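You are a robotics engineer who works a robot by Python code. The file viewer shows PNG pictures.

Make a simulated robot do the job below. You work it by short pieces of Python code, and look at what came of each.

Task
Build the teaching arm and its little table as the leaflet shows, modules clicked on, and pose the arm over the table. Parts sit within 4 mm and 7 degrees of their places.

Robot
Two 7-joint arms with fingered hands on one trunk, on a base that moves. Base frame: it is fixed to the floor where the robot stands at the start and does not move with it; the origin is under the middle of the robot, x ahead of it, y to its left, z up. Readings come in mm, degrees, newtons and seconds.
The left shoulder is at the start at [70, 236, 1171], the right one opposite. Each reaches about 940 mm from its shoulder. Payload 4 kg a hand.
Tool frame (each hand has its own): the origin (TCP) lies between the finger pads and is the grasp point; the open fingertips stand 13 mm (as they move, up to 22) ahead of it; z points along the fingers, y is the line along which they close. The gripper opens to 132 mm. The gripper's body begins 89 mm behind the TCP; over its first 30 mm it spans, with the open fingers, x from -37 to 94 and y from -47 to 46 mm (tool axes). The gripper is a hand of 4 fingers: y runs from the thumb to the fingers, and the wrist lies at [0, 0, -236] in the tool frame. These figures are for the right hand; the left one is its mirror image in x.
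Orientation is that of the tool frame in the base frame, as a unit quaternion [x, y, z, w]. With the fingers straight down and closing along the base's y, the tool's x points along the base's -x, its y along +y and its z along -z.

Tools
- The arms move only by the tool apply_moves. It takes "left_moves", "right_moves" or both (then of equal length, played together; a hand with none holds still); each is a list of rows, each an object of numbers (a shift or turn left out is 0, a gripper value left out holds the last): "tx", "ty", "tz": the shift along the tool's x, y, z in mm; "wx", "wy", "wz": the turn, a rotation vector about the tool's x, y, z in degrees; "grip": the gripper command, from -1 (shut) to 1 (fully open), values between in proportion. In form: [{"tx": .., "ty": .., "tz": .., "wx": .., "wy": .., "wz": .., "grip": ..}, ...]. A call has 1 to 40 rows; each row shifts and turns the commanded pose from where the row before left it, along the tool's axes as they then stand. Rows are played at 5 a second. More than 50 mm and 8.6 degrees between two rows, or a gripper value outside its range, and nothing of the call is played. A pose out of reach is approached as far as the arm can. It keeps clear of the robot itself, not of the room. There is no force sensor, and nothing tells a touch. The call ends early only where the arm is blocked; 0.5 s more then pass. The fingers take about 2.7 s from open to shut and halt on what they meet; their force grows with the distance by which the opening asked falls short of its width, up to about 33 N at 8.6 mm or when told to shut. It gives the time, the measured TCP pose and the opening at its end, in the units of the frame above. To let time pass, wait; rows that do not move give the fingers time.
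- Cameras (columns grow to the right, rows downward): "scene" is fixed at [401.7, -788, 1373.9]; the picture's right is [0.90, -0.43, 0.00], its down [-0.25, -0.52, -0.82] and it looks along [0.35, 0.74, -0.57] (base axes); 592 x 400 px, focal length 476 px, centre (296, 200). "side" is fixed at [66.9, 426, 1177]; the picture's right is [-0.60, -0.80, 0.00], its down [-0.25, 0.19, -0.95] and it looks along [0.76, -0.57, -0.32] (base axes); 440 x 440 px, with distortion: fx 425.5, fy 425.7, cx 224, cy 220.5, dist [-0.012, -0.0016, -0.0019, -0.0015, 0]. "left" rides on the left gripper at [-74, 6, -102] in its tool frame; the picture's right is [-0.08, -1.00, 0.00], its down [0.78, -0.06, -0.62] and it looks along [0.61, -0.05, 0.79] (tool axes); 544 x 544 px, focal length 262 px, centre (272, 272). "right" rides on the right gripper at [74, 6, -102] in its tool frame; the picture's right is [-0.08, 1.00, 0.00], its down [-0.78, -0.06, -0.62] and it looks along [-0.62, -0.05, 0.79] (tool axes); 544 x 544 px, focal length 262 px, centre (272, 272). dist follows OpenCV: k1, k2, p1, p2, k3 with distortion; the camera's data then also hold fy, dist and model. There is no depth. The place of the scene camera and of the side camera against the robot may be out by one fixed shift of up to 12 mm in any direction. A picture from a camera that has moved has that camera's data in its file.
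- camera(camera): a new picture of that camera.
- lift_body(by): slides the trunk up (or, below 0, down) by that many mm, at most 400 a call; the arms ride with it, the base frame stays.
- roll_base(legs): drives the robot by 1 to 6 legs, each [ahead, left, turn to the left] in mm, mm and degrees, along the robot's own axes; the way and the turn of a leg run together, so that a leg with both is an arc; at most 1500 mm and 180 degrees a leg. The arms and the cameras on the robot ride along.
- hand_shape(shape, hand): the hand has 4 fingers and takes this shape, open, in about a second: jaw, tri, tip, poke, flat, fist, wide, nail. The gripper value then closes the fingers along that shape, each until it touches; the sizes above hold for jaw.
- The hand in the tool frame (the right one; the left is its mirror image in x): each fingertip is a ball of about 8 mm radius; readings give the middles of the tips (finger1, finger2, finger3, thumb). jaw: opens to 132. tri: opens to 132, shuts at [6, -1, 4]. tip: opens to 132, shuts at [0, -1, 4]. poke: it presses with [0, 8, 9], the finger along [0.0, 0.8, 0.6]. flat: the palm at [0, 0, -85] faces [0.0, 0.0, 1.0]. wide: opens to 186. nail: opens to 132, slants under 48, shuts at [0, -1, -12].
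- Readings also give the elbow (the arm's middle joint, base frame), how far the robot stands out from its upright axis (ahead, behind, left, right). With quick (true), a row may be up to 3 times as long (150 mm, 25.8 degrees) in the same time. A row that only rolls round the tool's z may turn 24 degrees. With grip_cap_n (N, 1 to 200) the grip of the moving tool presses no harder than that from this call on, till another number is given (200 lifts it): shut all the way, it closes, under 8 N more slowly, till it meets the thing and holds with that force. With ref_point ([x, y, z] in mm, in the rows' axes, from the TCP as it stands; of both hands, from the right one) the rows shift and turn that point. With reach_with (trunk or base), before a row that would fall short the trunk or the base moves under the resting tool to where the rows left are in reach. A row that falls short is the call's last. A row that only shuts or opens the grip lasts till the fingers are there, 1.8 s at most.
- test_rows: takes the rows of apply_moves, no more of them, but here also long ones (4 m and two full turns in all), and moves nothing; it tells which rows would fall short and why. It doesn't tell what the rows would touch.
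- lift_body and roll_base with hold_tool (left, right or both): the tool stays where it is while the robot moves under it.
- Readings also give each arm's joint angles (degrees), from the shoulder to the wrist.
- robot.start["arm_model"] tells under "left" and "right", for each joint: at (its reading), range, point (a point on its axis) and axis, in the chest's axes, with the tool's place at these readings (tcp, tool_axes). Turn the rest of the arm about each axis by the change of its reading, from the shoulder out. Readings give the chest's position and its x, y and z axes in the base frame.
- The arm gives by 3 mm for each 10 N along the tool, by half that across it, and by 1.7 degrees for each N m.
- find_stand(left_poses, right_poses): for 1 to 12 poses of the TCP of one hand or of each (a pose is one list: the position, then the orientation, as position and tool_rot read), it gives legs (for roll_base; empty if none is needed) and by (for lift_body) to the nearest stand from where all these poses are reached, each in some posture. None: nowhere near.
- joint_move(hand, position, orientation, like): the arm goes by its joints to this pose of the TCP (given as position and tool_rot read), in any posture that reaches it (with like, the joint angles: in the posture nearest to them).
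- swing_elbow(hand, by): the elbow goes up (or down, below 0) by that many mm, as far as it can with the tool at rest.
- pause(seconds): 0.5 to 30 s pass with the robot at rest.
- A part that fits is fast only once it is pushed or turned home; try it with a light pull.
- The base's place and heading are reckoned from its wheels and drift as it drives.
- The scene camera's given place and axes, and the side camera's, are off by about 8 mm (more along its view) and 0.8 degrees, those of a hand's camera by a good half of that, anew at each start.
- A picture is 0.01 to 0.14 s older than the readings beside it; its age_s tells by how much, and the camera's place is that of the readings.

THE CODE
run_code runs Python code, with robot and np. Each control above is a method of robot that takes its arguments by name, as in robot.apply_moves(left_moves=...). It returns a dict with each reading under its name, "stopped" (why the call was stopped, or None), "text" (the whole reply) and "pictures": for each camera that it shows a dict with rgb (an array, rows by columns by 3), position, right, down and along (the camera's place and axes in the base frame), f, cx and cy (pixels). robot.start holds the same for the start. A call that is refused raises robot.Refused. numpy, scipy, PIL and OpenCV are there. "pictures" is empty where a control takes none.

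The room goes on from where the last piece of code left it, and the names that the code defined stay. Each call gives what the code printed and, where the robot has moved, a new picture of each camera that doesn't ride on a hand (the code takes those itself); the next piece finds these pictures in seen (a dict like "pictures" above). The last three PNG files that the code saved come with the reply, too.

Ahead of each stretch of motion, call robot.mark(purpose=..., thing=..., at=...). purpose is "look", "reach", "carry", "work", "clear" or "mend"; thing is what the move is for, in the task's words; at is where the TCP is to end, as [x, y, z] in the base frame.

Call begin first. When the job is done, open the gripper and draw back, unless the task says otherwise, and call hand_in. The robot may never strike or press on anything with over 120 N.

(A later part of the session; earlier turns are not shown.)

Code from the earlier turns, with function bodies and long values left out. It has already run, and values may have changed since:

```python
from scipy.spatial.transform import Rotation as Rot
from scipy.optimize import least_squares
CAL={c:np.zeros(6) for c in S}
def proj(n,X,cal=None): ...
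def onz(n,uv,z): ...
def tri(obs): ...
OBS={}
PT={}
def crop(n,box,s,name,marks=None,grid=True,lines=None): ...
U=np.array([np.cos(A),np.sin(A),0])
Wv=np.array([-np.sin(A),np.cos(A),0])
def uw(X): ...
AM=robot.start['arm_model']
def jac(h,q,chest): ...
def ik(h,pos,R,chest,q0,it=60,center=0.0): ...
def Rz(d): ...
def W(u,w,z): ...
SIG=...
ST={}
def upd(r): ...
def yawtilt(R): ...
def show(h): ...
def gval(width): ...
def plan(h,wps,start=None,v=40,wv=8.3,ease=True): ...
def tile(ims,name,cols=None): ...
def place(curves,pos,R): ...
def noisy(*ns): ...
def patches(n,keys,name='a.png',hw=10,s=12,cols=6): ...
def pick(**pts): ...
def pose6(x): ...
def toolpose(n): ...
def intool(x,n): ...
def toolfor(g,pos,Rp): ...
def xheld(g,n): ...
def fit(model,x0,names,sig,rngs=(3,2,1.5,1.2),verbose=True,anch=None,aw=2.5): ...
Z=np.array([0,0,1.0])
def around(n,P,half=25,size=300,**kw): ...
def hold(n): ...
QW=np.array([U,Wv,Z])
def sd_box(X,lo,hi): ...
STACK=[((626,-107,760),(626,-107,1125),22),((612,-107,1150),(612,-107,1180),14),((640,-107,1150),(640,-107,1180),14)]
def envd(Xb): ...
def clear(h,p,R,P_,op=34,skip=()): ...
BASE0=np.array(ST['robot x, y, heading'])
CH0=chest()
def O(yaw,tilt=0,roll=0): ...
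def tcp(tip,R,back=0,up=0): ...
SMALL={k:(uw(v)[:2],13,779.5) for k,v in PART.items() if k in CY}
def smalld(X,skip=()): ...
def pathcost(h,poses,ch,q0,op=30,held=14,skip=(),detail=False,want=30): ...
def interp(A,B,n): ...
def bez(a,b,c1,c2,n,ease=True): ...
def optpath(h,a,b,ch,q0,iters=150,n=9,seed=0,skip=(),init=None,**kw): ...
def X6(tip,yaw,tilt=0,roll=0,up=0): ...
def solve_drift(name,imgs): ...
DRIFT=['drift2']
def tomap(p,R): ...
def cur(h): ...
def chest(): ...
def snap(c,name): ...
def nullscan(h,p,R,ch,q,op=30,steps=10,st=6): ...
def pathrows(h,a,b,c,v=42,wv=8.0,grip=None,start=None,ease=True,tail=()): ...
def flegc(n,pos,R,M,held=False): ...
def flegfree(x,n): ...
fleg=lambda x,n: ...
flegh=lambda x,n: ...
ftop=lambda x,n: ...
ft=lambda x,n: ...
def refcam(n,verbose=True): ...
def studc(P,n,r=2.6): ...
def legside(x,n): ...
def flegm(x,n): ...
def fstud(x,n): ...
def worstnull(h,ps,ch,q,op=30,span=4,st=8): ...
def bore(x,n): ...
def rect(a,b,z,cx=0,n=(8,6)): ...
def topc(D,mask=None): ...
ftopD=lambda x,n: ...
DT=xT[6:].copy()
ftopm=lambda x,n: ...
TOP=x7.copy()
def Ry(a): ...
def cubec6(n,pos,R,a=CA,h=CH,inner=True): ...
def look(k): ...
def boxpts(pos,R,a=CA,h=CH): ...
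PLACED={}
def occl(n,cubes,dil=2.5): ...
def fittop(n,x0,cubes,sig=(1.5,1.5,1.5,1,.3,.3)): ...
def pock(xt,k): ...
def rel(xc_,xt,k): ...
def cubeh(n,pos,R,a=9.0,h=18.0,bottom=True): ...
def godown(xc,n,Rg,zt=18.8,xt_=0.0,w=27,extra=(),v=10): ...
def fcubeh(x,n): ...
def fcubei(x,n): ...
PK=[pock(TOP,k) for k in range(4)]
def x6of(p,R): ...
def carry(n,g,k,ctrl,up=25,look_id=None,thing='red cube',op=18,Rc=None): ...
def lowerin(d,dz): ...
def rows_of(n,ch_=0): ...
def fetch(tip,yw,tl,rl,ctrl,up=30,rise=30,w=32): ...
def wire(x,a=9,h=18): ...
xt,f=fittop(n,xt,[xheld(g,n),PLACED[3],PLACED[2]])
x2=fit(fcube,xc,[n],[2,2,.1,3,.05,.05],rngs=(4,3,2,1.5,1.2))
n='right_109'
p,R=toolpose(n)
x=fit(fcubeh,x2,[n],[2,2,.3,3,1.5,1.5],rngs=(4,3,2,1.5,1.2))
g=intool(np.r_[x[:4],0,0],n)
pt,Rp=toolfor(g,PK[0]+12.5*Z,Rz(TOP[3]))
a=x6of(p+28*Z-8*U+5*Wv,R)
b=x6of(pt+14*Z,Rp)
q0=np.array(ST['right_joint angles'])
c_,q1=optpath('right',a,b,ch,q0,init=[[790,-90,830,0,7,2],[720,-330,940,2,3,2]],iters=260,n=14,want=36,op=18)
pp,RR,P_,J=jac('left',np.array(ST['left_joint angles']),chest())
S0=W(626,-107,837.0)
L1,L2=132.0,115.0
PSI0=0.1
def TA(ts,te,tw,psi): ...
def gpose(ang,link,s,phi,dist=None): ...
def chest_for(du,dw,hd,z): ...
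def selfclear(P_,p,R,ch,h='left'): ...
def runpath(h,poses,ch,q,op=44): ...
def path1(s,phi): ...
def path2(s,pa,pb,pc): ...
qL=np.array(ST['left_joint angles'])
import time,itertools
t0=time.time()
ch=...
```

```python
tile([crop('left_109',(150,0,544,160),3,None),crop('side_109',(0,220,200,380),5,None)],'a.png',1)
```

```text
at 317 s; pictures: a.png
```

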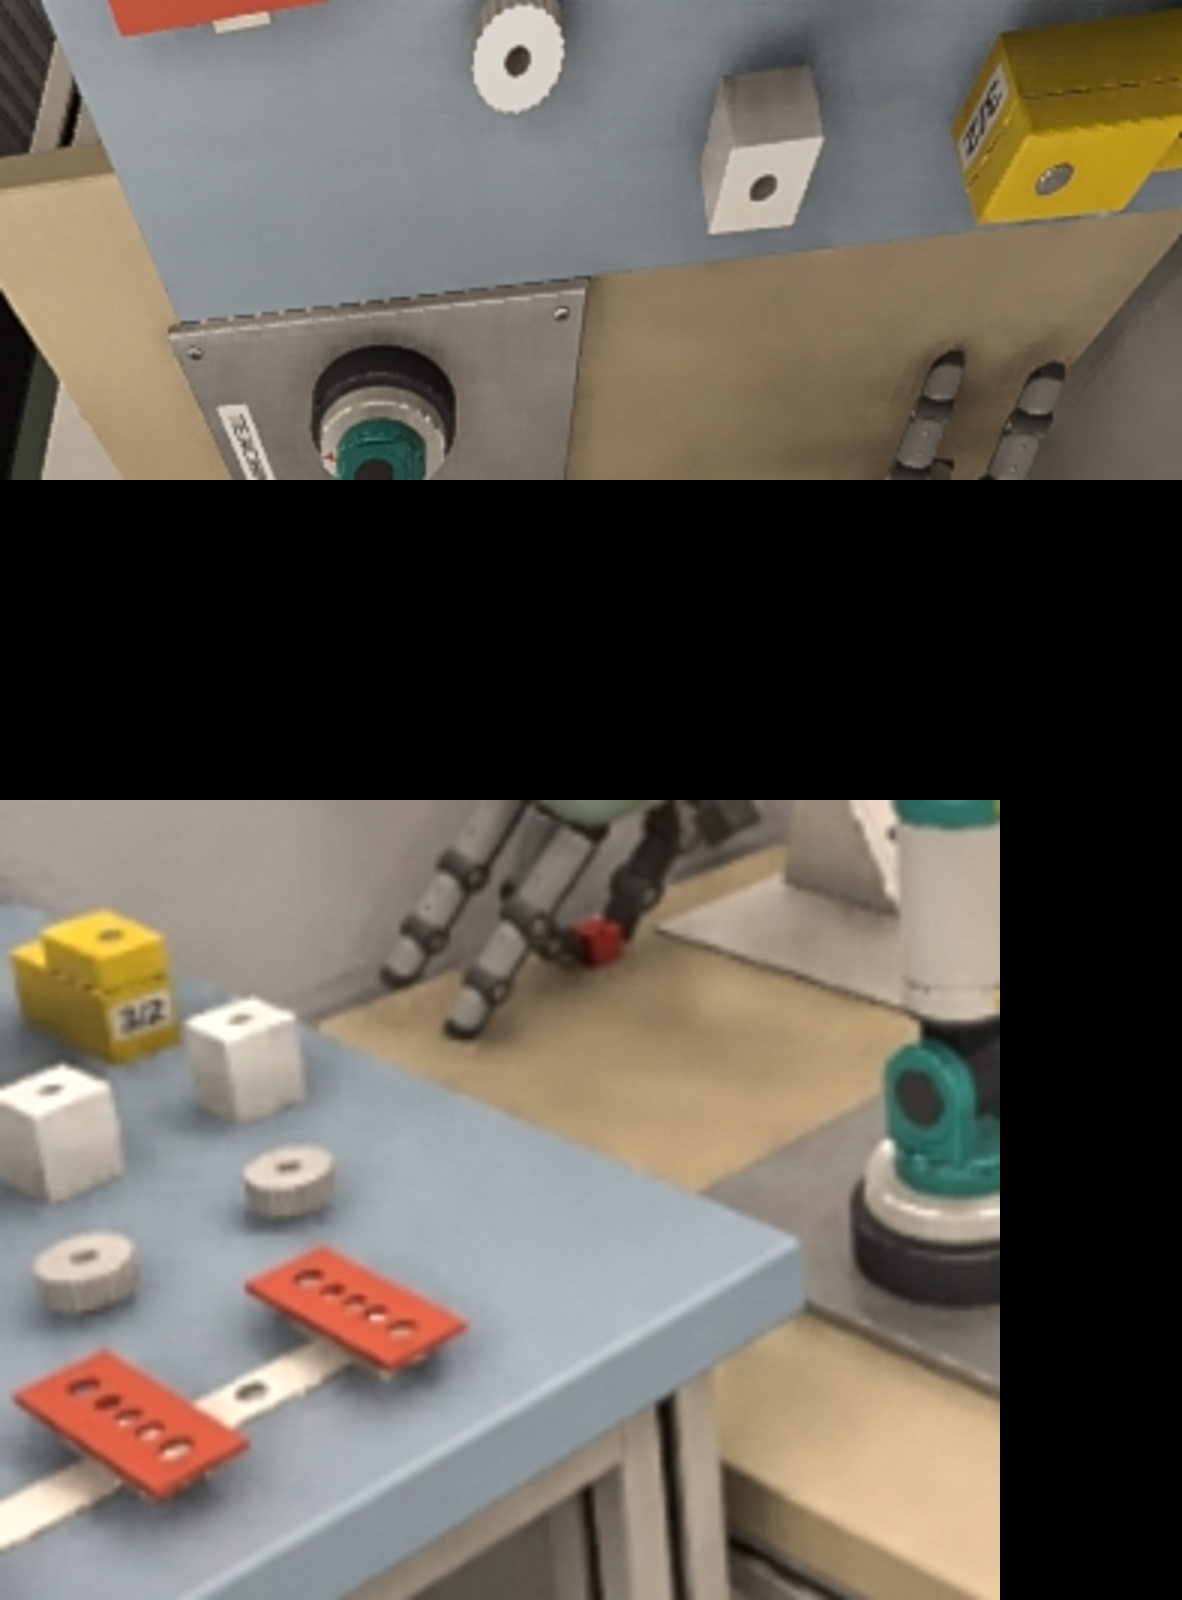

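```python
fl=lambda x,y:np.array([150+x/3,y/3]); fs=lambda x,y:np.array([x/5,220+(y-800)/5])
for nm,(a_,b_) in dict(corner=((181,322),(798,1240)),gear=((517,61),(289,1167)),block=((763,187),(240,1019)),yel=((1054,178),(110,935)),red=((121,37),(467,1325))).items():
    X=tri({'left_109':fl(*a_),'side_109':fs(*b_)}); print(nm,uw(X),np.round(proj('side_109',X)-fs(*b_),1))
_envd0=envd
def envd(Xb):
    d=_envd0(Xb); X=Xb@QW.T
    d['blue']=np.minimum(np.minimum(sd_box(X,(525,15,700),(1000,600,860)),sd_box(X,(535,110,700),(1000,600,890))),sd_box(X,(700,70,700),(1000,600,925)))
    return d
```

```text
corner [565.7  34.4 861. ] [-0.  0.]
gear [693.2 112.8 876.2] [ 0. -0.]
block [763.4  82.7 892.2] [-0.  0.]
yel [835.   84.2 903.3] [ 0.1 -0.1]
red [587.3 130.5 874.1] [ 0.1 -0.1]
at 317 s; pictures: none, as the robot has not moved
```

```python
t0=time.time()
for du,dw,hd,z in [(-100,0,17,1250),(-150,0,17,1250),(-200,0,17,1250),(-150,-45,17,1250),(-150,0,17,1320)]:
    ch=chest_for(du,dw,hd,z); print(du,dw,hd,z)
    for s in (1,-1):
        q=qL.copy(); q[6]=-80 if s==1 else 100
        for phi in (0,15):
            sc_,w,Qs=runpath('left',path1(s,phi),ch,q); print('   1',s,phi,sc_,min(w.items(),key=lambda t:t[1][0]),Qs[0].round().astype(int).tolist(),Qs[-1].round().astype(int).tolist())
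        for pa,pb,pc in ((0,0,0),(0,0,-25),(15,15,-25),(15,15,15)):
            sc_,w,Qs=runpath('left',path2(s,pa,pb,pc),ch,q); print('   2',s,(pa,pb,pc),sc_,min(w.items(),key=lambda t:t[1][0]),Qs[0].round().astype(int).tolist(),Qs[3].round().astype(int).tolist(),Qs[-1].round().astype(int).tolist())
print(time.time()-t0)
```

```text
-100 0 17 1250
   1 1 0 100 ('err', (100, '', 0)) [69, 48, -70, 94, -30, 60, -28] [68, 58, -85, 105, -15, 59, -119]
   1 1 15 79 ('joint', (79, 'J4', 2)) [85, 49, -82, 95, -37, 56, -29] [59, 66, -80, 117, -6, 41, -116]
   2 1 (0, 0, 0) -1702 ('err', (-1702, '', 6)) [65, 45, -83, 84, -25, 64, -40] [62, 57, -100, 101, -10, 60, -135] [31, 33, -87, 121, 37, -32, -158]
   2 1 (0, 0, -25) 31 ('blue', (31, 'wrist', 3)) [65, 45, -83, 84, -25, 64, -40] [62, 57, -100, 101, -10, 60, -135] [24, 33, -84, 118, 39, -16, -157]
   2 1 (15, 15, -25) 43 ('joint', (43, 'J7', 6)) [78, 46, -91, 90, -32, 55, -40] [48, 65, -90, 111, -2, 45, -133] [23, 33, -83, 118, 37, -16, -158]
   2 1 (15, 15, 15) -2157 ('err', (-2157, '', 6)) [78, 46, -91, 90, -32, 55, -40] [48, 65, -90, 111, -2, 45, -133] [13, 24, -72, 115, 40, -21, -158]
   1 -1 0 73 ('joint', (73, 'J7', 0)) [66, 47, -64, 93, -37, 59, 148] [60, 57, -73, 104, -26, 58, 56]
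   1 -1 15 71 ('joint', (71, 'J7', 0)) [82, 48, -76, 95, -43, 55, 148] [52, 65, -70, 117, -12, 41, 62]
   2 -1 (0, 0, 0) -11 ('self', (-11, '', 6)) [63, 44, -78, 84, -32, 64, 135] [53, 57, -86, 100, -22, 59, 39] [-2, 8, -69, 112, 53, -10, -10]
   2 -1 (0, 0, -25) 31 ('blue', (31, 'wrist', 3)) [63, 44, -78, 84, -32, 64, 135] [53, 57, -86, 100, -22, 59, 39] [12, 30, -69, 118, 27, -14, 18]
   2 -1 (15, 15, -25) 60 ('joint', (60, 'J4', 5)) [75, 46, -86, 90, -37, 54, 137] [41, 65, -81, 111, -8, 45, 45] [13, 30, -71, 118, 28, -14, 18]
   2 -1 (15, 15, 15) -55 ('self', (-55, '', 6)) [75, 46, -86, 90, -37, 54, 137] [41, 65, -81, 111, -8, 45, 45] [-7, -7, -66, 102, 63, 1, -18]
-150 0 17 1250
   1 1 0 100 ('err', (100, '', 0)) [72, 40, -70, 80, -38, 64, -35] [71, 51, -88, 95, -13, 62, -117]
   1 1 15 100 ('err', (100, '', 0)) [87, 40, -82, 82, -42, 59, -34] [62, 59, -80, 108, -8, 43, -114]
   2 1 (0, 0, 0) 3 ('joint', (3, 'J7', 6)) [68, 36, -83, 71, -31, 69, -45] [65, 51, -101, 92, -5, 63, -129] [34, 9, -100, 101, 81, -31, -171]
   2 1 (0, 0, -25) 31 ('blue', (31, 'wrist', 3)) [68, 36, -83, 71, -31, 69, -45] [65, 51, -101, 92, -5, 63, -129] [31, 30, -85, 111, 36, -17, -150]
   2 1 (15, 15, -25) 57 ('blue', (57, 'hand13', 3)) [79, 38, -91, 77, -36, 59, -43] [52, 59, -90, 103, -2, 47, -129] [30, 29, -83, 111, 35, -17, -151]
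   2 1 (15, 15, 15) -1246 ('err', (-1246, '', 6)) [79, 38, -91, 77, -36, 59, -43] [52, 59, -90, 103, -2, 47, -129] [5, 4, -65, 97, 51, -4, -169]
   1 -1 0 98 ('joint', (98, 'J7', 0)) [70, 38, -65, 78, -46, 63, 139] [64, 49, -75, 94, -28, 61, 55]
   1 -1 15 92 ('joint', (92, 'J7', 0)) [84, 39, -77, 81, -49, 58, 141] [54, 58, -68, 108, -16, 43, 62]
   2 -1 (0, 0, 0) 27 ('self', (27, '', 6)) [67, 35, -79, 69, -39, 68, 129] [57, 50, -87, 91, -22, 62, 41] [5, 5, -67, 105, 51, -13, -5]
   2 -1 (0, 0, -25) 31 ('blue', (31, 'wrist', 3)) [67, 35, -79, 69, -39, 68, 129] [57, 50, -87, 91, -22, 62, 41] [17, 26, -67, 111, 23, -14, 23]
   2 -1 (15, 15, -25) 60 ('blue', (60, 'hand2', 3)) [77, 37, -86, 76, -42, 58, 132] [44, 58, -78, 103, -11, 46, 46] [18, 27, -68, 111, 24, -14, 23]
   2 -1 (15, 15, 15) -26 ('self', (-26, '', 6)) [77, 37, -86, 76, -42, 58, 132] [44, 58, -78, 103, -11, 46, 46] [0, -9, -64, 95, 63, -3, -14]
-200 0 17 1250
   1 1 0 100 ('err', (100, '', 0)) [78, 30, -75, 63, -45, 70, -43] [75, 43, -91, 83, -10, 66, -114]
   1 1 15 100 ('err', (100, '', 0)) [90, 31, -86, 66, -46, 66, -41] [65, 52, -81, 98, -9, 46, -114]
   2 1 (0, 0, 0) 26 ('joint', (26, 'J7', 6)) [72, 26, -87, 53, -34, 77, -48] [67, 44, -103, 82, 0, 67, -123] [36, 8, -95, 94, 72, -32, -163]
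   2 1 (0, 0, -25) 31 ('blue', (31, 'wrist', 3)) [72, 26, -87, 53, -34, 77, -48] [67, 44, -103, 82, 0, 67, -123] [38, 26, -86, 103, 34, -17, -142]
   2 1 (15, 15, -25) 57 ('blue', (57, 'hand13', 3)) [81, 28, -94, 61, -38, 67, -47] [55, 52, -90, 95, -2, 49, -126] [36, 26, -83, 103, 32, -17, -144]
   2 1 (15, 15, 15) -1344 ('err', (-1344, '', 6)) [81, 28, -94, 61, -38, 67, -47] [55, 52, -90, 95, -2, 49, -126] [17, 6, -68, 93, 48, -15, -162]
   1 -1 0 94 ('joint', (94, 'J5', 0)) [77, 29, -72, 61, -53, 69, 131] [69, 42, -79, 82, -28, 65, 54]
   1 -1 15 90 ('joint', (90, 'J5', 0)) [89, 30, -82, 64, -54, 64, 134] [57, 50, -68, 97, -21, 45, 60]
   2 -1 (0, 0, 0) 31 ('blue', (31, 'wrist', 3)) [72, 24, -85, 50, -42, 77, 125] [61, 43, -89, 81, -21, 66, 43] [12, 3, -66, 97, 49, -16, 1]
   2 -1 (0, 0, -25) 31 ('blue', (31, 'wrist', 3)) [72, 24, -85, 50, -42, 77, 125] [61, 43, -89, 81, -21, 66, 43] [23, 22, -65, 104, 19, -14, 27]
   2 -1 (15, 15, -25) 60 ('blue', (60, 'hand2', 3)) [80, 27, -91, 58, -46, 66, 127] [47, 51, -76, 95, -15, 48, 47] [22, 22, -65, 104, 19, -13, 27]
   2 -1 (15, 15, 15) 3 ('self', (3, '', 6)) [80, 27, -91, 58, -46, 66, 127] [47, 51, -76, 95, -15, 48, 47] [8, -12, -63, 86, 62, -6, -9]
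-150 -45 17 1250
   1 1 0 100 ('err', (100, '', 0)) [74, 41, -71, 74, -47, 70, -43] [73, 53, -89, 91, -14, 68, -118]
   1 1 15 100 ('err', (100, '', 0)) [89, 42, -85, 77, -47, 65, -41] [62, 62, -79, 104, -9, 50, -115]
   2 1 (0, 0, 0) -529 ('err', (-529, '', 6)) [70, 37, -85, 65, -36, 76, -50] [67, 53, -104, 88, -4, 69, -128] [20, 23, -78, 109, 51, -20, -161]
   2 1 (0, 0, -25) 31 ('blue', (31, 'wrist', 3)) [70, 37, -85, 65, -36, 76, -50] [67, 53, -104, 88, -4, 69, -128] [32, 36, -84, 112, 34, -15, -145]
   2 1 (15, 15, -25) 57 ('blue', (57, 'hand13', 3)) [81, 39, -94, 72, -39, 66, -49] [52, 62, -89, 100, -3, 53, -129] [30, 36, -80, 112, 32, -14, -146]
   2 1 (15, 15, 15) -1342 ('err', (-1342, '', 6)) [81, 39, -94, 72, -39, 66, -49] [52, 62, -89, 100, -3, 53, -129] [9, 14, -65, 104, 48, -11, -164]
   1 -1 0 89 ('joint', (89, 'J5', 0)) [73, 39, -67, 72, -54, 69, 131] [67, 52, -77, 89, -30, 67, 52]
   1 -1 15 89 ('joint', (89, 'J5', 0)) [87, 41, -81, 75, -54, 64, 134] [54, 61, -67, 104, -18, 49, 61]
   2 -1 (0, 0, 0) 31 ('blue', (31, 'wrist', 3)) [70, 36, -83, 63, -44, 75, 124] [60, 53, -90, 87, -23, 69, 39] [6, 12, -64, 109, 49, -15, -1]
   2 -1 (0, 0, -25) 31 ('blue', (31, 'wrist', 3)) [70, 36, -83, 63, -44, 75, 124] [60, 53, -90, 87, -23, 69, 39] [17, 33, -64, 113, 20, -12, 27]
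   2 -1 (15, 15, -25) 60 ('blue', (60, 'hand2', 3)) [79, 38, -90, 70, -46, 65, 127] [44, 61, -77, 100, -12, 53, 46] [18, 33, -65, 113, 21, -12, 28]
   2 -1 (15, 15, 15) -4 ('self', (-4, '', 6)) [79, 38, -90, 70, -46, 65, 127] [44, 61, -77, 100, -12, 53, 46] [1, -3, -62, 101, 61, -6, -12]
-150 0 17 1320
   1 1 0 100 ('err', (100, '', 0)) [70, 38, -77, 76, -34, 66, -41] [70, 47, -96, 88, -7, 64, -121]
   1 1 15 100 ('err', (100, '', 0)) [82, 40, -87, 80, -38, 59, -39] [59, 56, -86, 101, -5, 46, -121]
   2 1 (0, 0, 0) 13 ('joint', (13, 'J7', 6)) [65, 31, -89, 61, -27, 74, -50] [62, 44, -109, 81, 6, 67, -128] [17, 9, -83, 91, 64, -14, -168]
   2 1 (0, 0, -25) 31 ('blue', (31, 'wrist', 3)) [65, 31, -89, 61, -27, 74, -50] [62, 44, -109, 81, 6, 67, -128] [29, 27, -88, 99, 39, -8, -147]
   2 1 (15, 15, -25) 57 ('blue', (57, 'hand13', 3)) [75, 34, -96, 70, -32, 61, -49] [49, 53, -96, 93, 3, 51, -132] [27, 27, -85, 99, 37, -8, -148]
   2 1 (15, 15, 15) -1161 ('err', (-1161, '', 6)) [75, 34, -96, 70, -32, 61, -49] [49, 53, -96, 93, 3, 51, -132] [3, 1, -63, 84, 51, 5, -163]
   1 -1 0 100 ('err', (100, '', 0)) [68, 37, -73, 74, -42, 65, 134] [63, 47, -83, 87, -24, 63, 48]
   1 -1 15 100 ('err', (100, '', 0)) [80, 39, -82, 79, -45, 58, 136] [51, 55, -74, 101, -14, 45, 54]
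   2 -1 (0, 0, 0) 22 ('self', (22, '', 6)) [65, 30, -87, 59, -36, 74, 124] [56, 45, -96, 81, -16, 67, 38] [3, 5, -66, 94, 49, -5, 3]
   2 -1 (0, 0, -25) 31 ('blue', (31, 'wrist', 3)) [65, 30, -87, 59, -36, 74, 124] [56, 45, -96, 81, -16, 67, 38] [14, 24, -68, 100, 24, -4, 23]
   2 -1 (15, 15, -25) 60 ('blue', (60, 'hand2', 3)) [73, 34, -91, 69, -39, 60, 127] [42, 52, -83, 93, -9, 51, 41] [14, 24, -67, 100, 24, -4, 23]
   2 -1 (15, 15, 15) -30 ('self', (-30, '', 6)) [73, 34, -91, 69, -39, 60, 127] [42, 52, -83, 93, -9, 51, 41] [-1, -10, -62, 83, 60, 4, -4]
6.189259052276611
at 317 s; pictures: none, as the robot has not moved
```

```python
for nm,pts in {'right81':[(645/2,830/2),(795/2,826/2),(608/2,927/2)],'right89':[(420/1.2,500/1.2),(440/1.2,485/1.2),(490/1.2,487/1.2)]}.items():
    print(nm,[uw(onz(nm,np.array(p_),0.0)).round() for p_ in pts])
crop('right89',(150,370,430,520),5,'a.png')
def x6of(p,R):
    yt=yawtilt(R); s=least_squares(lambda v:Rot.from_matrix(O(*v).T@R).as_rotvec(),[yt[0]-16.7,yt[1],-yt[2]]); return np.r_[uw(p),s.x]
n='right_109'; p,R=toolpose(n); pt,Rp=toolfor(g,PK[0]+12.5*Z,Rz(TOP[3]))
a=x6of(p+28*Z-8*U+5*Wv,R); b=x6of(pt+62*Z+190*U,Rp); print(a,b)
ch=chest(); q0=np.array(ST['right_joint angles'])
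c_,q1=optpath('right',a,b,ch,q0,init=[[860,-130,840,0,14,3],[770,-200,900,0,12,2]],iters=200,n=12,want=34,op=18)
worstnull('right',bez(a,b,c_[0],c_[1],16),ch,q0,op=18)
_,_,P_,_=jac('right',q1,ch); w={}
for du in np.arange(0,-191,-10):
    for k,v in clear('right',W(*b[:3])+du*U,Rp,P_+du*U,18).items():
        if k not in w or v[0]<w[k][0]: w[k]=(v[0],v[1],du)
print(w)
```

```text
right81 [array([-1479.,  -669.,     0.]), array([-1484., -1249.,     0.]), array([-2610.,  -537.,     0.])]
right89 [array([-1484.,  -264.,     0.]), array([-1329.,  -424.,     0.]), array([-1476.,  -701.,     0.])]
[ 945.5 -202.2  805.4    1.2   17.9    4.5] [ 773.2 -287.5  891.6    0.9   17.9    4.5]
ctrl [[739, -76, 961, 40, 4, 3], [754, -159, 961, 40, 14, 2]] f 868 {'stack': (39, 'hand15', 12), 'leaf': (25, 'hand2', 0), 'joint': (25, 'J5', 19)} qend [101, 27, -115, 114, -76, -16, 103]
{'stack': ((39, 'hand15'), 9), 'leaf': ((28, 'hand2'), 0)}
{'stack': (48, 'hand20', np.int64(-170)), 'tt': (74, 'hand16', np.int64(-30)), 'leaf': (46, 'hand8', np.int64(0)), 'wall': (202, 'hand20', np.int64(0)), 'blue': (195, 'hand16', np.int64(0)), 'grey': (372, 'hand10', np.int64(0)), 'table': (108, 'hand8', np.int64(-40))}
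at 317 s; pictures: a.png
```

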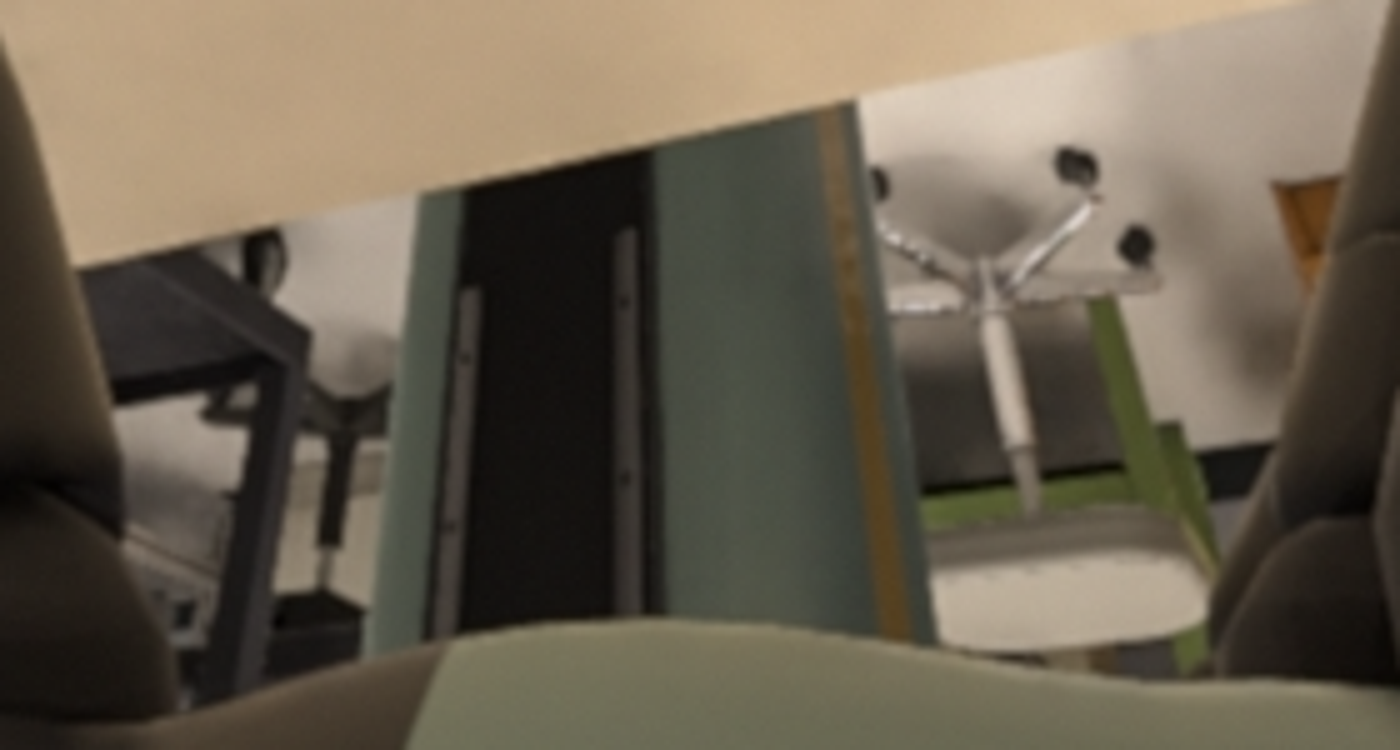

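```python
best=[]
for c1 in itertools.product((800,840,880),(-160,-180,-200),(840,880)):
    for c2 in itertools.product((750,775),(-170,-200,-230),(892,)):
        for tl in (10,18):
            cc=np.array([[*c1,1,tl,4.5],[*c2,1,tl,4.5]],float)
            cost,worst,Qs=pathcost('right',bez(a,b,cc[0],cc[1],10),ch,q0,op=18,detail=True,want=34); best.append((round(cost),c1,c2,tl,{k:v for k,v in worst.items() if v[0]<36}))
best.sort(key=lambda t:t[0])
for b_ in best[:8]: print(b_)
```

```text
(2132, (800, -160, 840), (750, -170, 892), 10, {'leaf': (17, 'hand10', 2), 'joint': (18, 'J5', 4)})
(2167, (800, -160, 880), (775, -170, 892), 10, {'leaf': (15, 'hand10', 1), 'joint': (18, 'J5', 4)})
(2173, (800, -160, 880), (750, -170, 892), 10, {'leaf': (14, 'hand10', 1), 'joint': (18, 'J5', 4)})
(2183, (800, -160, 840), (775, -170, 892), 10, {'leaf': (16, 'hand10', 2), 'joint': (18, 'J5', 5)})
(2218, (840, -160, 840), (750, -170, 892), 10, {'leaf': (16, 'hand10', 2), 'joint': (17, 'J5', 5)})
(2218, (840, -160, 880), (750, -170, 892), 10, {'leaf': (15, 'hand10', 2), 'joint': (17, 'J5', 5)})
(2246, (840, -160, 880), (775, -170, 892), 10, {'leaf': (15, 'hand10', 2), 'joint': (18, 'J5', 4)})
(2356, (880, -160, 880), (750, -170, 892), 10, {'leaf': (17, 'hand10', 2), 'joint': (17, 'J5', 5)})
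at 317 s; pictures: none, as the robot has not moved
```

```python
best=[]
for c1 in itertools.product((800,850,900),(-60,-100),(830,870)):
    for c2 in itertools.product((735,760),(-130,-170),(880,)):
        for tl,yw in ((8,1),(14,1),(8,12)):
            cc=np.array([[*c1,yw,tl,4.5],[*c2,yw,tl,2]],float)
            cost,worst,Qs=pathcost('right',bez(a,b,cc[0],cc[1],12),ch,q0,op=18,detail=True,want=34); best.append((round(cost),c1,c2,tl,yw,{k:v for k,v in worst.items() if v[0]<40}))
best.sort(key=lambda t:t[0])
for b_ in best[:8]: print(b_)
```

```text
(893, (800, -100, 870), (760, -170, 880), 8, 12, {'leaf': (32, 'hand2', 0), 'joint': (21, 'J5', 11)})
(902, (800, -100, 870), (735, -170, 880), 8, 12, {'leaf': (32, 'hand2', 0), 'joint': (22, 'J5', 11)})
(958, (800, -100, 870), (735, -130, 880), 8, 12, {'stack': (35, 'hand4', 6), 'leaf': (33, 'hand2', 0), 'joint': (22, 'J5', 11)})
(978, (800, -100, 830), (735, -170, 880), 8, 12, {'leaf': (33, 'hand2', 0), 'table': (36, 'hand8', 0), 'joint': (21, 'J5', 11)})
(991, (800, -100, 870), (760, -130, 880), 8, 12, {'leaf': (33, 'hand2', 0), 'joint': (21, 'J5', 11)})
(1005, (800, -100, 830), (760, -170, 880), 8, 12, {'leaf': (33, 'hand2', 0), 'table': (36, 'hand8', 0), 'joint': (20, 'J5', 11)})
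(1025, (850, -100, 870), (735, -170, 880), 8, 12, {'leaf': (33, 'hand2', 0), 'joint': (21, 'J5', 11)})
(1042, (800, -60, 870), (735, -170, 880), 8, 12, {'stack': (39, 'hand4', 5), 'blue': (38, 'hand20', 3), 'joint': (22, 'J5', 5)})
at 317 s; pictures: none, as the robot has not moved
```

```python
cc=np.array([[800,-100,870,12,8,4.5],[745,-170,880,12,8,2]],float)
rows0,ps0=plan('right',[(p+7*Z,None,None,7),(W(*a[:3]),O(*a[3:]),None,13)],start=(p,R),ease=False)
rows=rows0+pathrows('right',a,b,cc,start=ps0[-1],v=32)
t_=robot.test_rows(right_moves=rows); print(len(rows),t_['text'][:30])
if 'every row is in reach' in t_['text']:
    robot.mark(purpose='carry',thing='red cube',at=(pt-12.5*Z).round(1).tolist())
    r=upd(robot.apply_moves(right_moves=rows)); show('right')
    look(110); n='right_110'
    pp,RR=cur('right'); q=np.array(ST['right_joint angles']); _,_,P_,_=jac('right',q,chest()); w={}
    d=pt-pp; d[2]=0
    for s_ in np.linspace(0,1,20):
        for k,v in clear('right',pp+s_*d,RR,P_+s_*d,18).items():
            if k not in w or v[0]<w[k][0]: w[k]=(v[0],v[1],round(s_,2))
    print(w,uw(d))
    crop(n,(0,0,544,544),1.4,'a.png')
```

```text
15 every row is in reach
right fi
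right t 320.3 stopped None uw [ 772.7 -290.5  890.4] yaw/tilt/roll [16.28, 17.56, -4.23] w 14.9 
  q [105.0, 25.6, -120.6, 115.3, -71.0, -14.1, 103.8] elbow [ 716.  -510.4 1320.5] chest z 1252.6 
  tips [[23.4, 79.2, 4.9], [-0.2, 14.1, 5.0], [-23.1, 85.9, 0.4], [-0.7, -15.5, 3.4]]
{'stack': (49, 'hand20', np.float64(0.84)), 'tt': (73, 'hand16', np.float64(0.16)), 'leaf': (46, 'hand8', np.float64(0.0)), 'wall': (202, 'hand20', np.float64(0.0)), 'blue': (195, 'hand16', np.float64(0.68)), 'grey': (369, 'hand10', np.float64(0.0)), 'table': (107, 'hand8', np.float64(0.16))} [-189.5    3.     0. ]
at 320 s; pictures: scene, side, a.png
```

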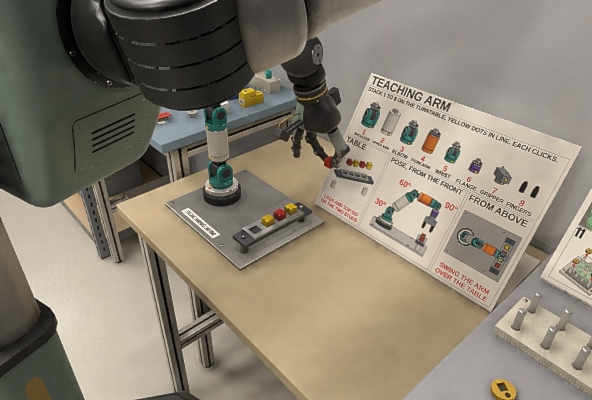

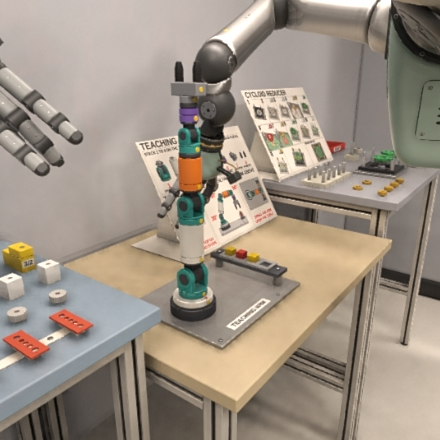

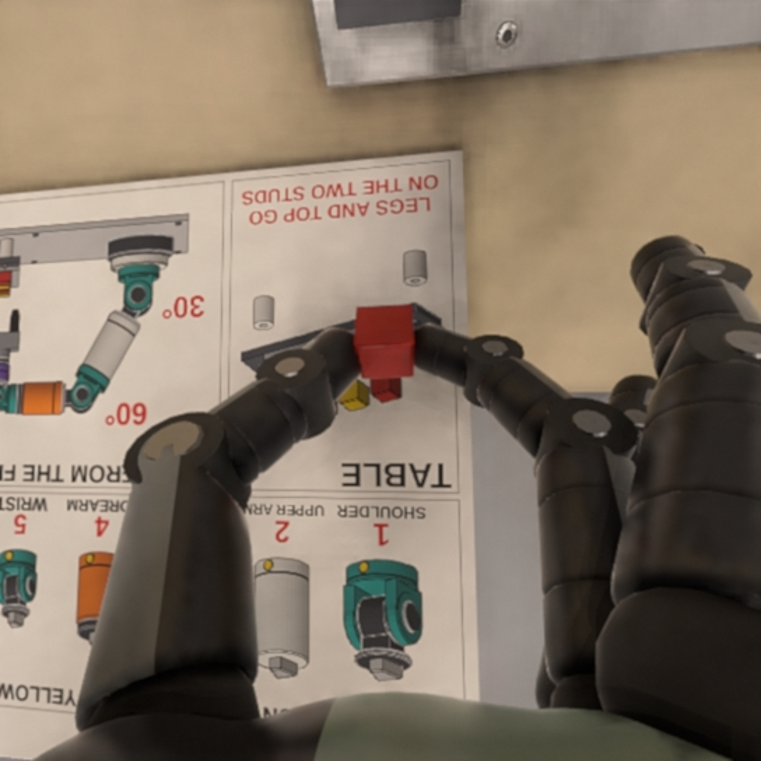

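```python
dl=Rz(-33.2)@d; print(dl)
r=upd(robot.roll_base(legs=[[round(float(dl[0]),1),round(float(dl[1]),1),0]])); show('right'); show('left'); print(ST['robot x, y, heading'])
CAL['drift3']=CAL['drift2'].copy(); SIG['drift3']=[8,8,1.0,.1,.1,1.0]; DRIFT[0]='drift3'
look(111); n='right_111'
tile([crop(n,(0,0,544,544),1.6,None,lines=ftopm(TOP,n)),crop('left_111',(0,0,544,544),1.6,None,marks=[PT[k] for k in ('cNR','cFR','cNL','cFL','scNR','scFR','scNL','scFL','sNt','sFt')])],'a.png')
```

```text
[-180.9   56.7    0. ]
right t 322.4 stopped None uw [ 588.6 -280.3  891.7] yaw/tilt/roll [16.62, 18.02, -4.24] w 14.9 
  q [104.9, 25.4, -120.7, 115.4, -71.1, -14.5, 104.1] elbow [ 531.3 -502.5 1320.7] chest z 1252.1 
  tips [[23.4, 79.2, 4.9], [-0.2, 14.1, 5.0], [-23.8, 87.4, -0.3], [-0.7, -15.5, 3.4]]
left t 322.4 stopped None uw [ 473.7  144.9 1089.4] yaw/tilt/roll [95.1, -34.95, -0.23] w 110.0 
  q [129.1, 42.7, -138.2, 82.6, -69.2, 64.4, -82.5] elbow [ 203.   246.6 1404.5] chest z 1252.1 
  tips [[-23.1, 102.0, -10.2], [0.0, 63.0, 6.0], [23.3, 103.4, -11.9], [-0.4, -64.9, 4.3]]
[128.0, -246.7, 33.6]
at 322 s; pictures: scene, side, a.png
```

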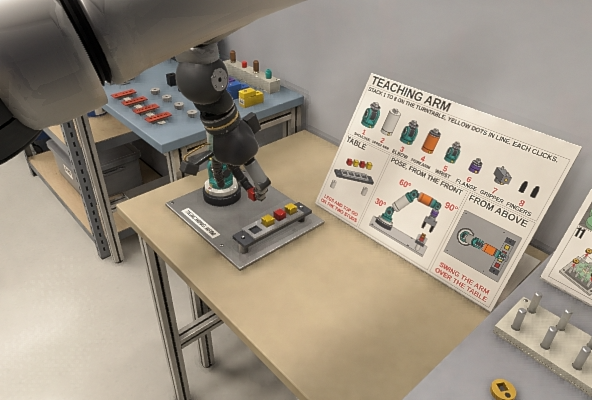

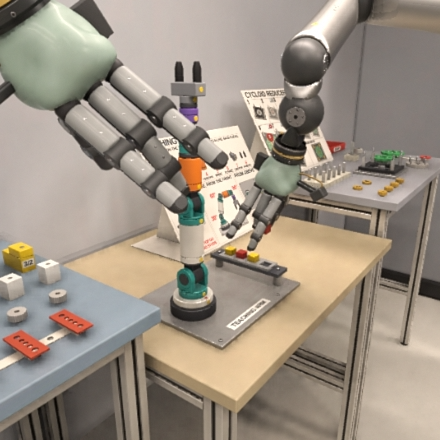

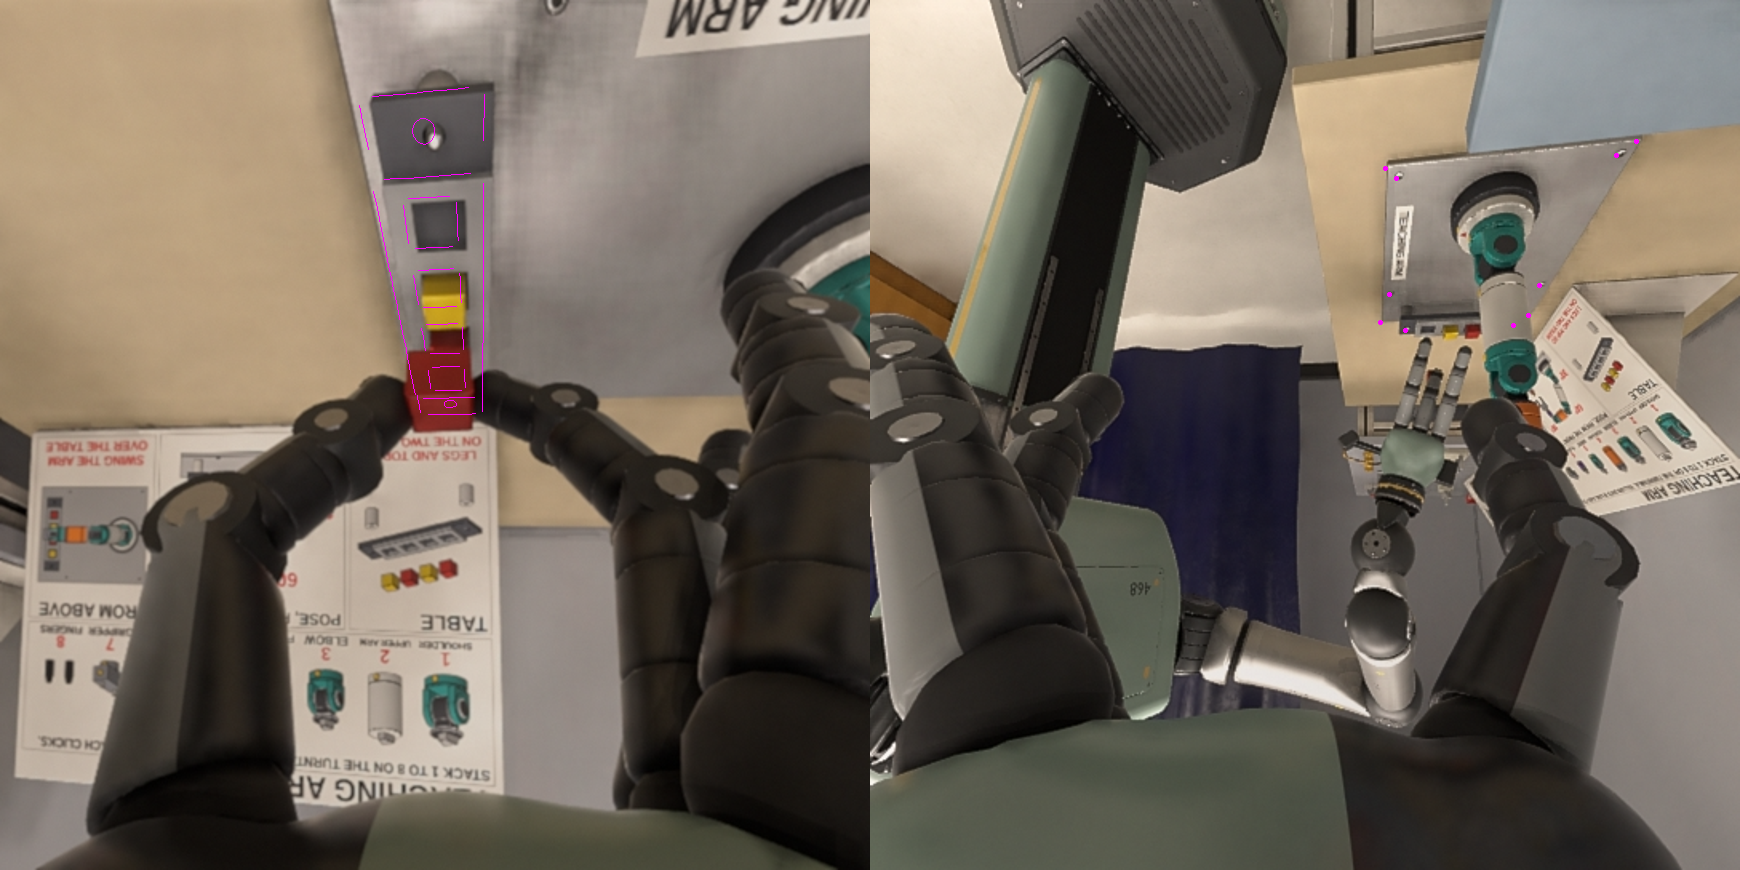

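```python
patches('left_111',['cNR','cNL','cFL','scNR','scNL','scFL','scFR','sNt'],hw=10,s=18,cols=4)
```

```text
at 322 s; pictures: a.png
```

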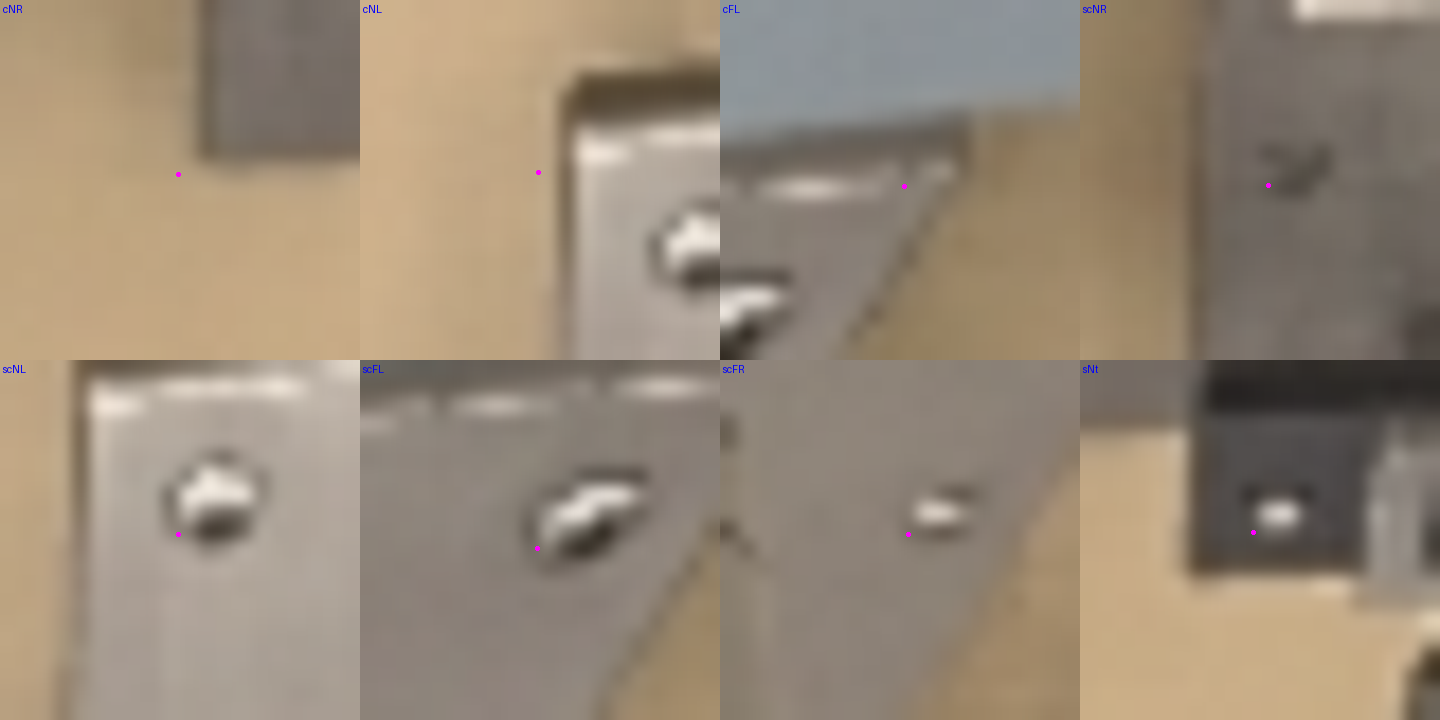

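```python
pick(cNR=(200,160),cNL=(566,134),cFL=(962,164),scNR=(1296,168),scNL=(213,505),scFL=(587,520),scFR=(941,514),sNt=(1279,514))
n='right_111'; x=fit(fcubeh,xheld(g,n),[n],[1,1,.2,2,1,1]); print(intool(x,n)[0],g[0])
T0=TOP.copy(); T0[:3]+=4.6*Wv-0.5*U
sh=T0[:3]-TOP[:3]
xt,f=fittop(n,T0,[x]+[np.r_[PLACED[k][:3]+sh,PLACED[k][3:]] for k in (1,2,3)],sig=(3,3,1.5,1,.3,.3)); print(uw(xt[:3]))
for k,(a_,b_) in dict(tA=(-84.46,19.85),tB=(-84.46,-19.85),tC=(0,19.85),tD=(0,-19.85)).items():
    PT[k]=TOP[:3]+Rz(TOP[3])@[a_,b_,0]; OBS.setdefault(k,{})[n]=proj(n,xt[:3]+pose6(xt)[1]@[a_,b_,0])
crop(n,(200,20,350,290),4,'a.png',lines=f(xt,n))
noisy('left_111',n); solve_drift('drift3',['left_111',n]); show('right')
```

```text
Traceback (most recent call last):
  File "code257", line 2, in <module>
    n='right_111'; x=fit(fcubeh,xheld(g,n),[n],[1,1,.2,2,1,1]); print(intool(x,n)[0],g[0])
                                ~~~~~^^^^^
  File "code38", line 19, in xheld
    p,R=toolpose(n); return x_from(p+R@g[0],R@g[1])
                            ~~~~~~^^^^^^^^^^^^^^^^^
  File "code38", line 17, in x_from
    return np.array([*p,hd(R2[:,0]),*np.degrees(rv[:2])])
                        ~~^^^^^^^^^
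TypeError: 'int' object is not callable
at 322 s; pictures: none, as the robot has not moved
```

```python
def hd(v): return float(np.degrees(np.arctan2(v[1],v[0])))
n='right_111'; x=fit(fcubeh,xheld(g,n),[n],[1,1,.2,2,1,1]); print(intool(x,n)[0],g[0])
T0=TOP.copy(); T0[:3]+=4.6*Wv-0.5*U
sh=T0[:3]-TOP[:3]
xt,f=fittop(n,T0,[x]+[np.r_[PLACED[k][:3]+sh,PLACED[k][3:]] for k in (1,2,3)],sig=(3,3,1.5,1,.3,.3)); print(uw(xt[:3]))
for k,(a_,b_) in dict(tA=(-84.46,19.85),tB=(-84.46,-19.85),tC=(0,19.85),tD=(0,-19.85)).items():
    PT[k]=TOP[:3]+Rz(TOP[3])@[a_,b_,0]; OBS.setdefault(k,{})[n]=proj(n,xt[:3]+pose6(xt)[1]@[a_,b_,0])
crop(n,(200,20,350,290),4,'a.png',lines=f(xt,n))
noisy('left_111',n); solve_drift('drift3',['left_111',n]); show('right')
```

```text
fit [644.9, -99.72, 874.64, 17.69, -1.22, -0.71] sd [0.29, 0.26, 0.17, 0.67, 1.14, 1.09] rms 0.48 anch []
[ 5.1  1.3 15.2] [ 4.7  1.3 15.3]
fit [682.49, -91.48, 801.32, 17.13, 0.03, 0.01] sd [0.19, 0.14, 0.57, 0.15, 0.29, 0.29] rms 0.3 anch []
[ 627.4 -283.7  801.3]
[1.17, -4.48, 0.15, -0.04, 0.01, -0.11, -0.37, -0.02, -0.12, -0.01, -0.17, -0.06, -0.16, 0.18, 0.3, -0.03, -0.03, -0.0]
left_111 {'cNR': 0.3, 'cFL': 0.5, 'cNL': 0.2, 'sNt': 0.5, 'scNR': 0.5, 'scFR': 0.5, 'scFL': 0.3, 'scNL': 0.3}
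right_111 {'tA': 0.2, 'tB': 0.1, 'tC': 0.2, 'tD': 0.1}
right t 322.4 stopped None uw [ 589.  -283.3  891.6] yaw/tilt/roll [16.83, 17.93, -4.26] w 14.9 
  q [104.9, 25.4, -120.7, 115.4, -71.1, -14.5, 104.1] elbow [ 531.3 -502.5 1320.7] chest z 1252.1 
  tips [[23.4, 79.2, 4.9], [-0.2, 14.1, 5.0], [-23.8, 87.4, -0.3], [-0.7, -15.5, 3.4]]
at 322 s; pictures: a.png
```

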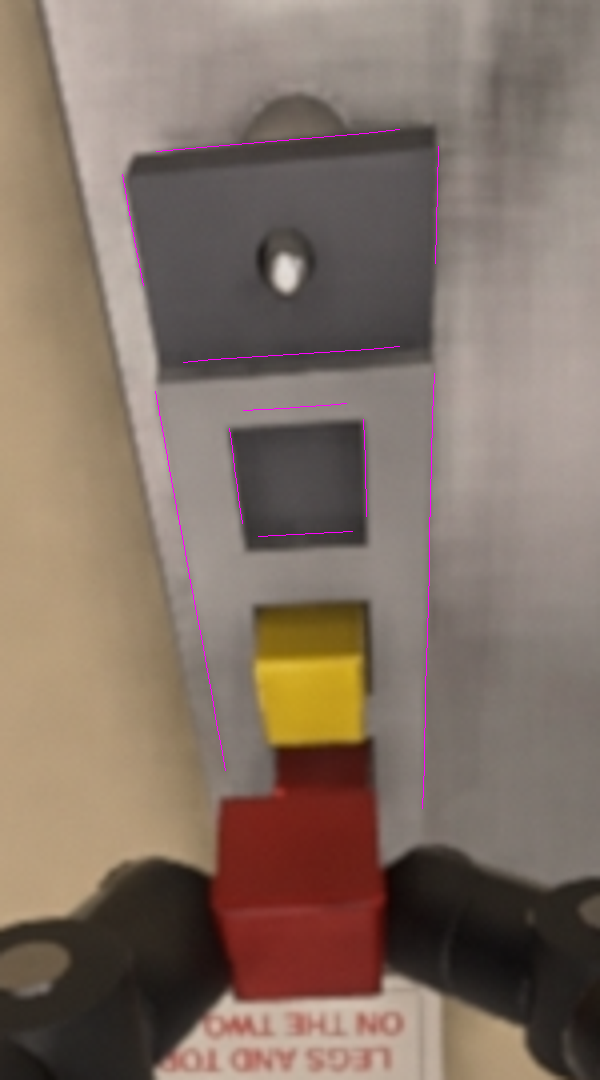

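```python
T0=TOP.copy(); T0[:3]+=2.6*U
x=xheld(g,n)
xt,f=fittop(n,T0,[x]+[PLACED[k] for k in (1,2,3)],sig=(3,3,1.5,1,.3,.3)); print(uw(xt[:3]))
for k,(a_,b_) in dict(tA=(-84.46,19.85),tB=(-84.46,-19.85),tC=(0,19.85),tD=(0,-19.85)).items(): OBS[k][n]=proj(n,xt[:3]+pose6(xt)[1]@[a_,b_,0])
crop(n,(200,20,350,290),4,'a.png',lines=f(xt,n))
solve_drift('drift3',['left_111',n]); show('right'); print(uw(toolpose(n)[0]))
```

```text
fit [686.02, -93.7, 802.12, 17.26, -0.02, -0.02] sd [0.19, 0.14, 0.4, 0.15, 0.29, 0.28] rms 0.27 anch []
[ 630.2 -286.9  802.1]
[-0.41, -4.99, -0.29, -0.03, 0.02, -0.18, -0.13, 0.05, -0.19, -0.02, -0.05, -0.01, -0.18, -0.09, 0.2, 0.01, -0.01, -0.02]
left_111 {'cNR': 0.3, 'cFL': 0.5, 'cNL': 0.3, 'sNt': 0.5, 'scNR': 0.5, 'scFR': 0.5, 'scFL': 0.3, 'scNL': 0.2}
right_111 {'tA': 0.2, 'tB': 0.1, 'tC': 0.2, 'tD': 0.2}
right t 322.4 stopped None uw [ 587.3 -283.4  891.2] yaw/tilt/roll [16.75, 17.93, -4.25] w 14.9 
  q [104.9, 25.4, -120.7, 115.4, -71.1, -14.5, 104.1] elbow [ 531.3 -502.5 1320.7] chest z 1252.1 
  tips [[23.4, 79.2, 4.9], [-0.2, 14.1, 5.0], [-23.8, 87.4, -0.3], [-0.7, -15.5, 3.4]]
[ 588.  -284.2  890. ]
at 322 s; pictures: a.png
```

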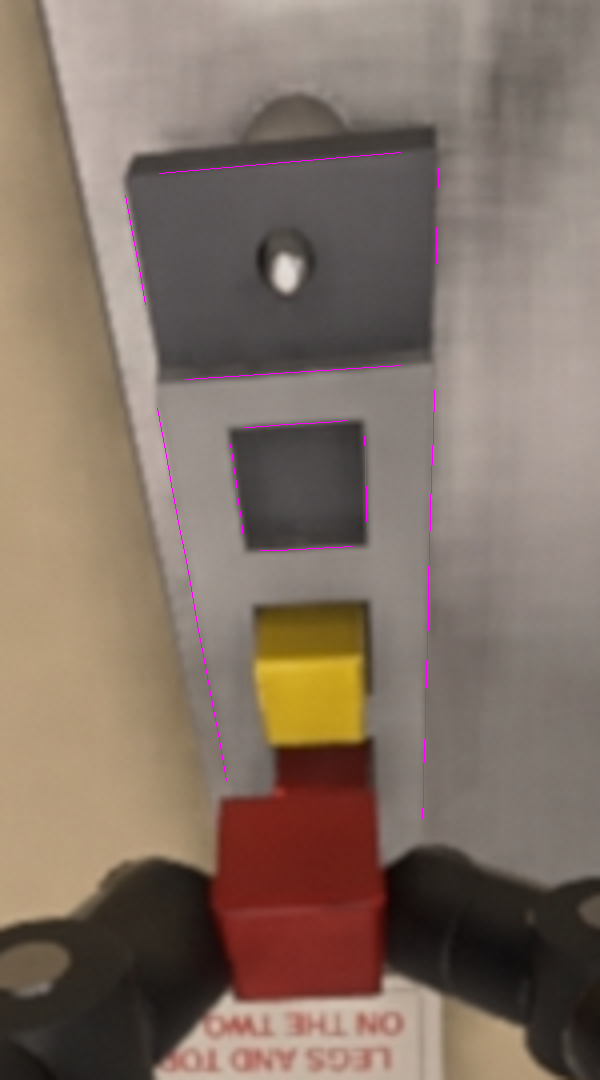

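```python
p,R=toolpose(n); pt,Rp=toolfor(g,PK[0]+11.5*Z-0.5*U,Rz(TOP[3]))
rows,_=plan('right',[(pt+18*Z,Rp,None,22),(pt+5*Z,Rp,None,14),(pt,Rp,None,5.1)],start=(p,R),ease=False)
r=upd(robot.apply_moves(right_moves=rows+hold(2))); show('right')
look(112); n='right_112'
x=fit(fcubeh,xheld(g,n),[n],[1,1,.5,2,1,1]); print(intool(x,n)[0],g[0])
xt,f=fittop(n,TOP,[x]+[PLACED[k] for k in (1,2,3)]); print(uw(xt[:3])); rel(x,xt,0); rel(xheld(g,n),xt,0)
ims=[crop(n,(200,100,340,300),3,None,lines=f(xt,n)+fcubeh(x,n))]
nm='scene_112'; C=topc(DT); keep=[C[i] for i in (3,5,8,9,11,12,13,14,15)]
xs=fit(lambda x,n: place(keep,*pose6(x)),xt,[nm],[1.5,1.5,1.5,.05,.05,.05],rngs=(2,1.5,1.2)); print(nm,uw(xs[:3])-uw(xt[:3]))
h_=x.copy(); h_[:3]+=xs[:3]-xt[:3]
ims+=[around(nm,PK[0]+15*Z,30,600),around(nm,PK[0]+15*Z,30,600,lines=wire(h_)+place(C[12:16],*pose6(xs)))]
tile(ims,'a.png')
```

```text
right t 323.7 stopped None uw [ 583.2 -287.8  828.5] yaw/tilt/roll [16.14, 17.91, -4.38] w 14.9 
  q [97.4, 24.2, -123.6, 111.3, -67.2, -21.1, 102.7] elbow [ 538.3 -494.5 1279.1] chest z 1251.8 
  tips [[23.4, 79.2, 4.9], [-0.2, 14.1, 5.0], [-23.8, 87.4, -0.3], [-0.7, -15.5, 3.4]]
fit [641.68, -108.18, 812.24, 17.48, -0.58, -0.26] sd [0.38, 0.22, 0.27, 0.58, 0.86, 0.97] rms 0.36 anch []
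[ 5.1  1.6 14.8] [ 4.7  1.3 15.3]
fit [684.01, -93.92, 800.44, 17.4, 0.12, -0.06] sd [0.22, 0.08, 0.22, 0.07, 0.27, 0.16] rms 0.35 anch []
[ 628.2 -286.5  800.4]
cube - pocket [ 0.2 -0.9 11.9] yaw 0.1 tilt [-0.6 -0.3]
cube - pocket [ 0.8 -1.2 11.6] yaw -0.3 tilt [-0.  -0.1]
fit [684.32, -95.76, 799.92, 17.38, 0.12, -0.04] sd [0.57, 1.51, 1.3, 0.06, 0.05, 0.06] rms 0.65 anch []
scene_112 [-0.2 -1.8 -0.5]
at 324 s; pictures: scene, side, a.png
```

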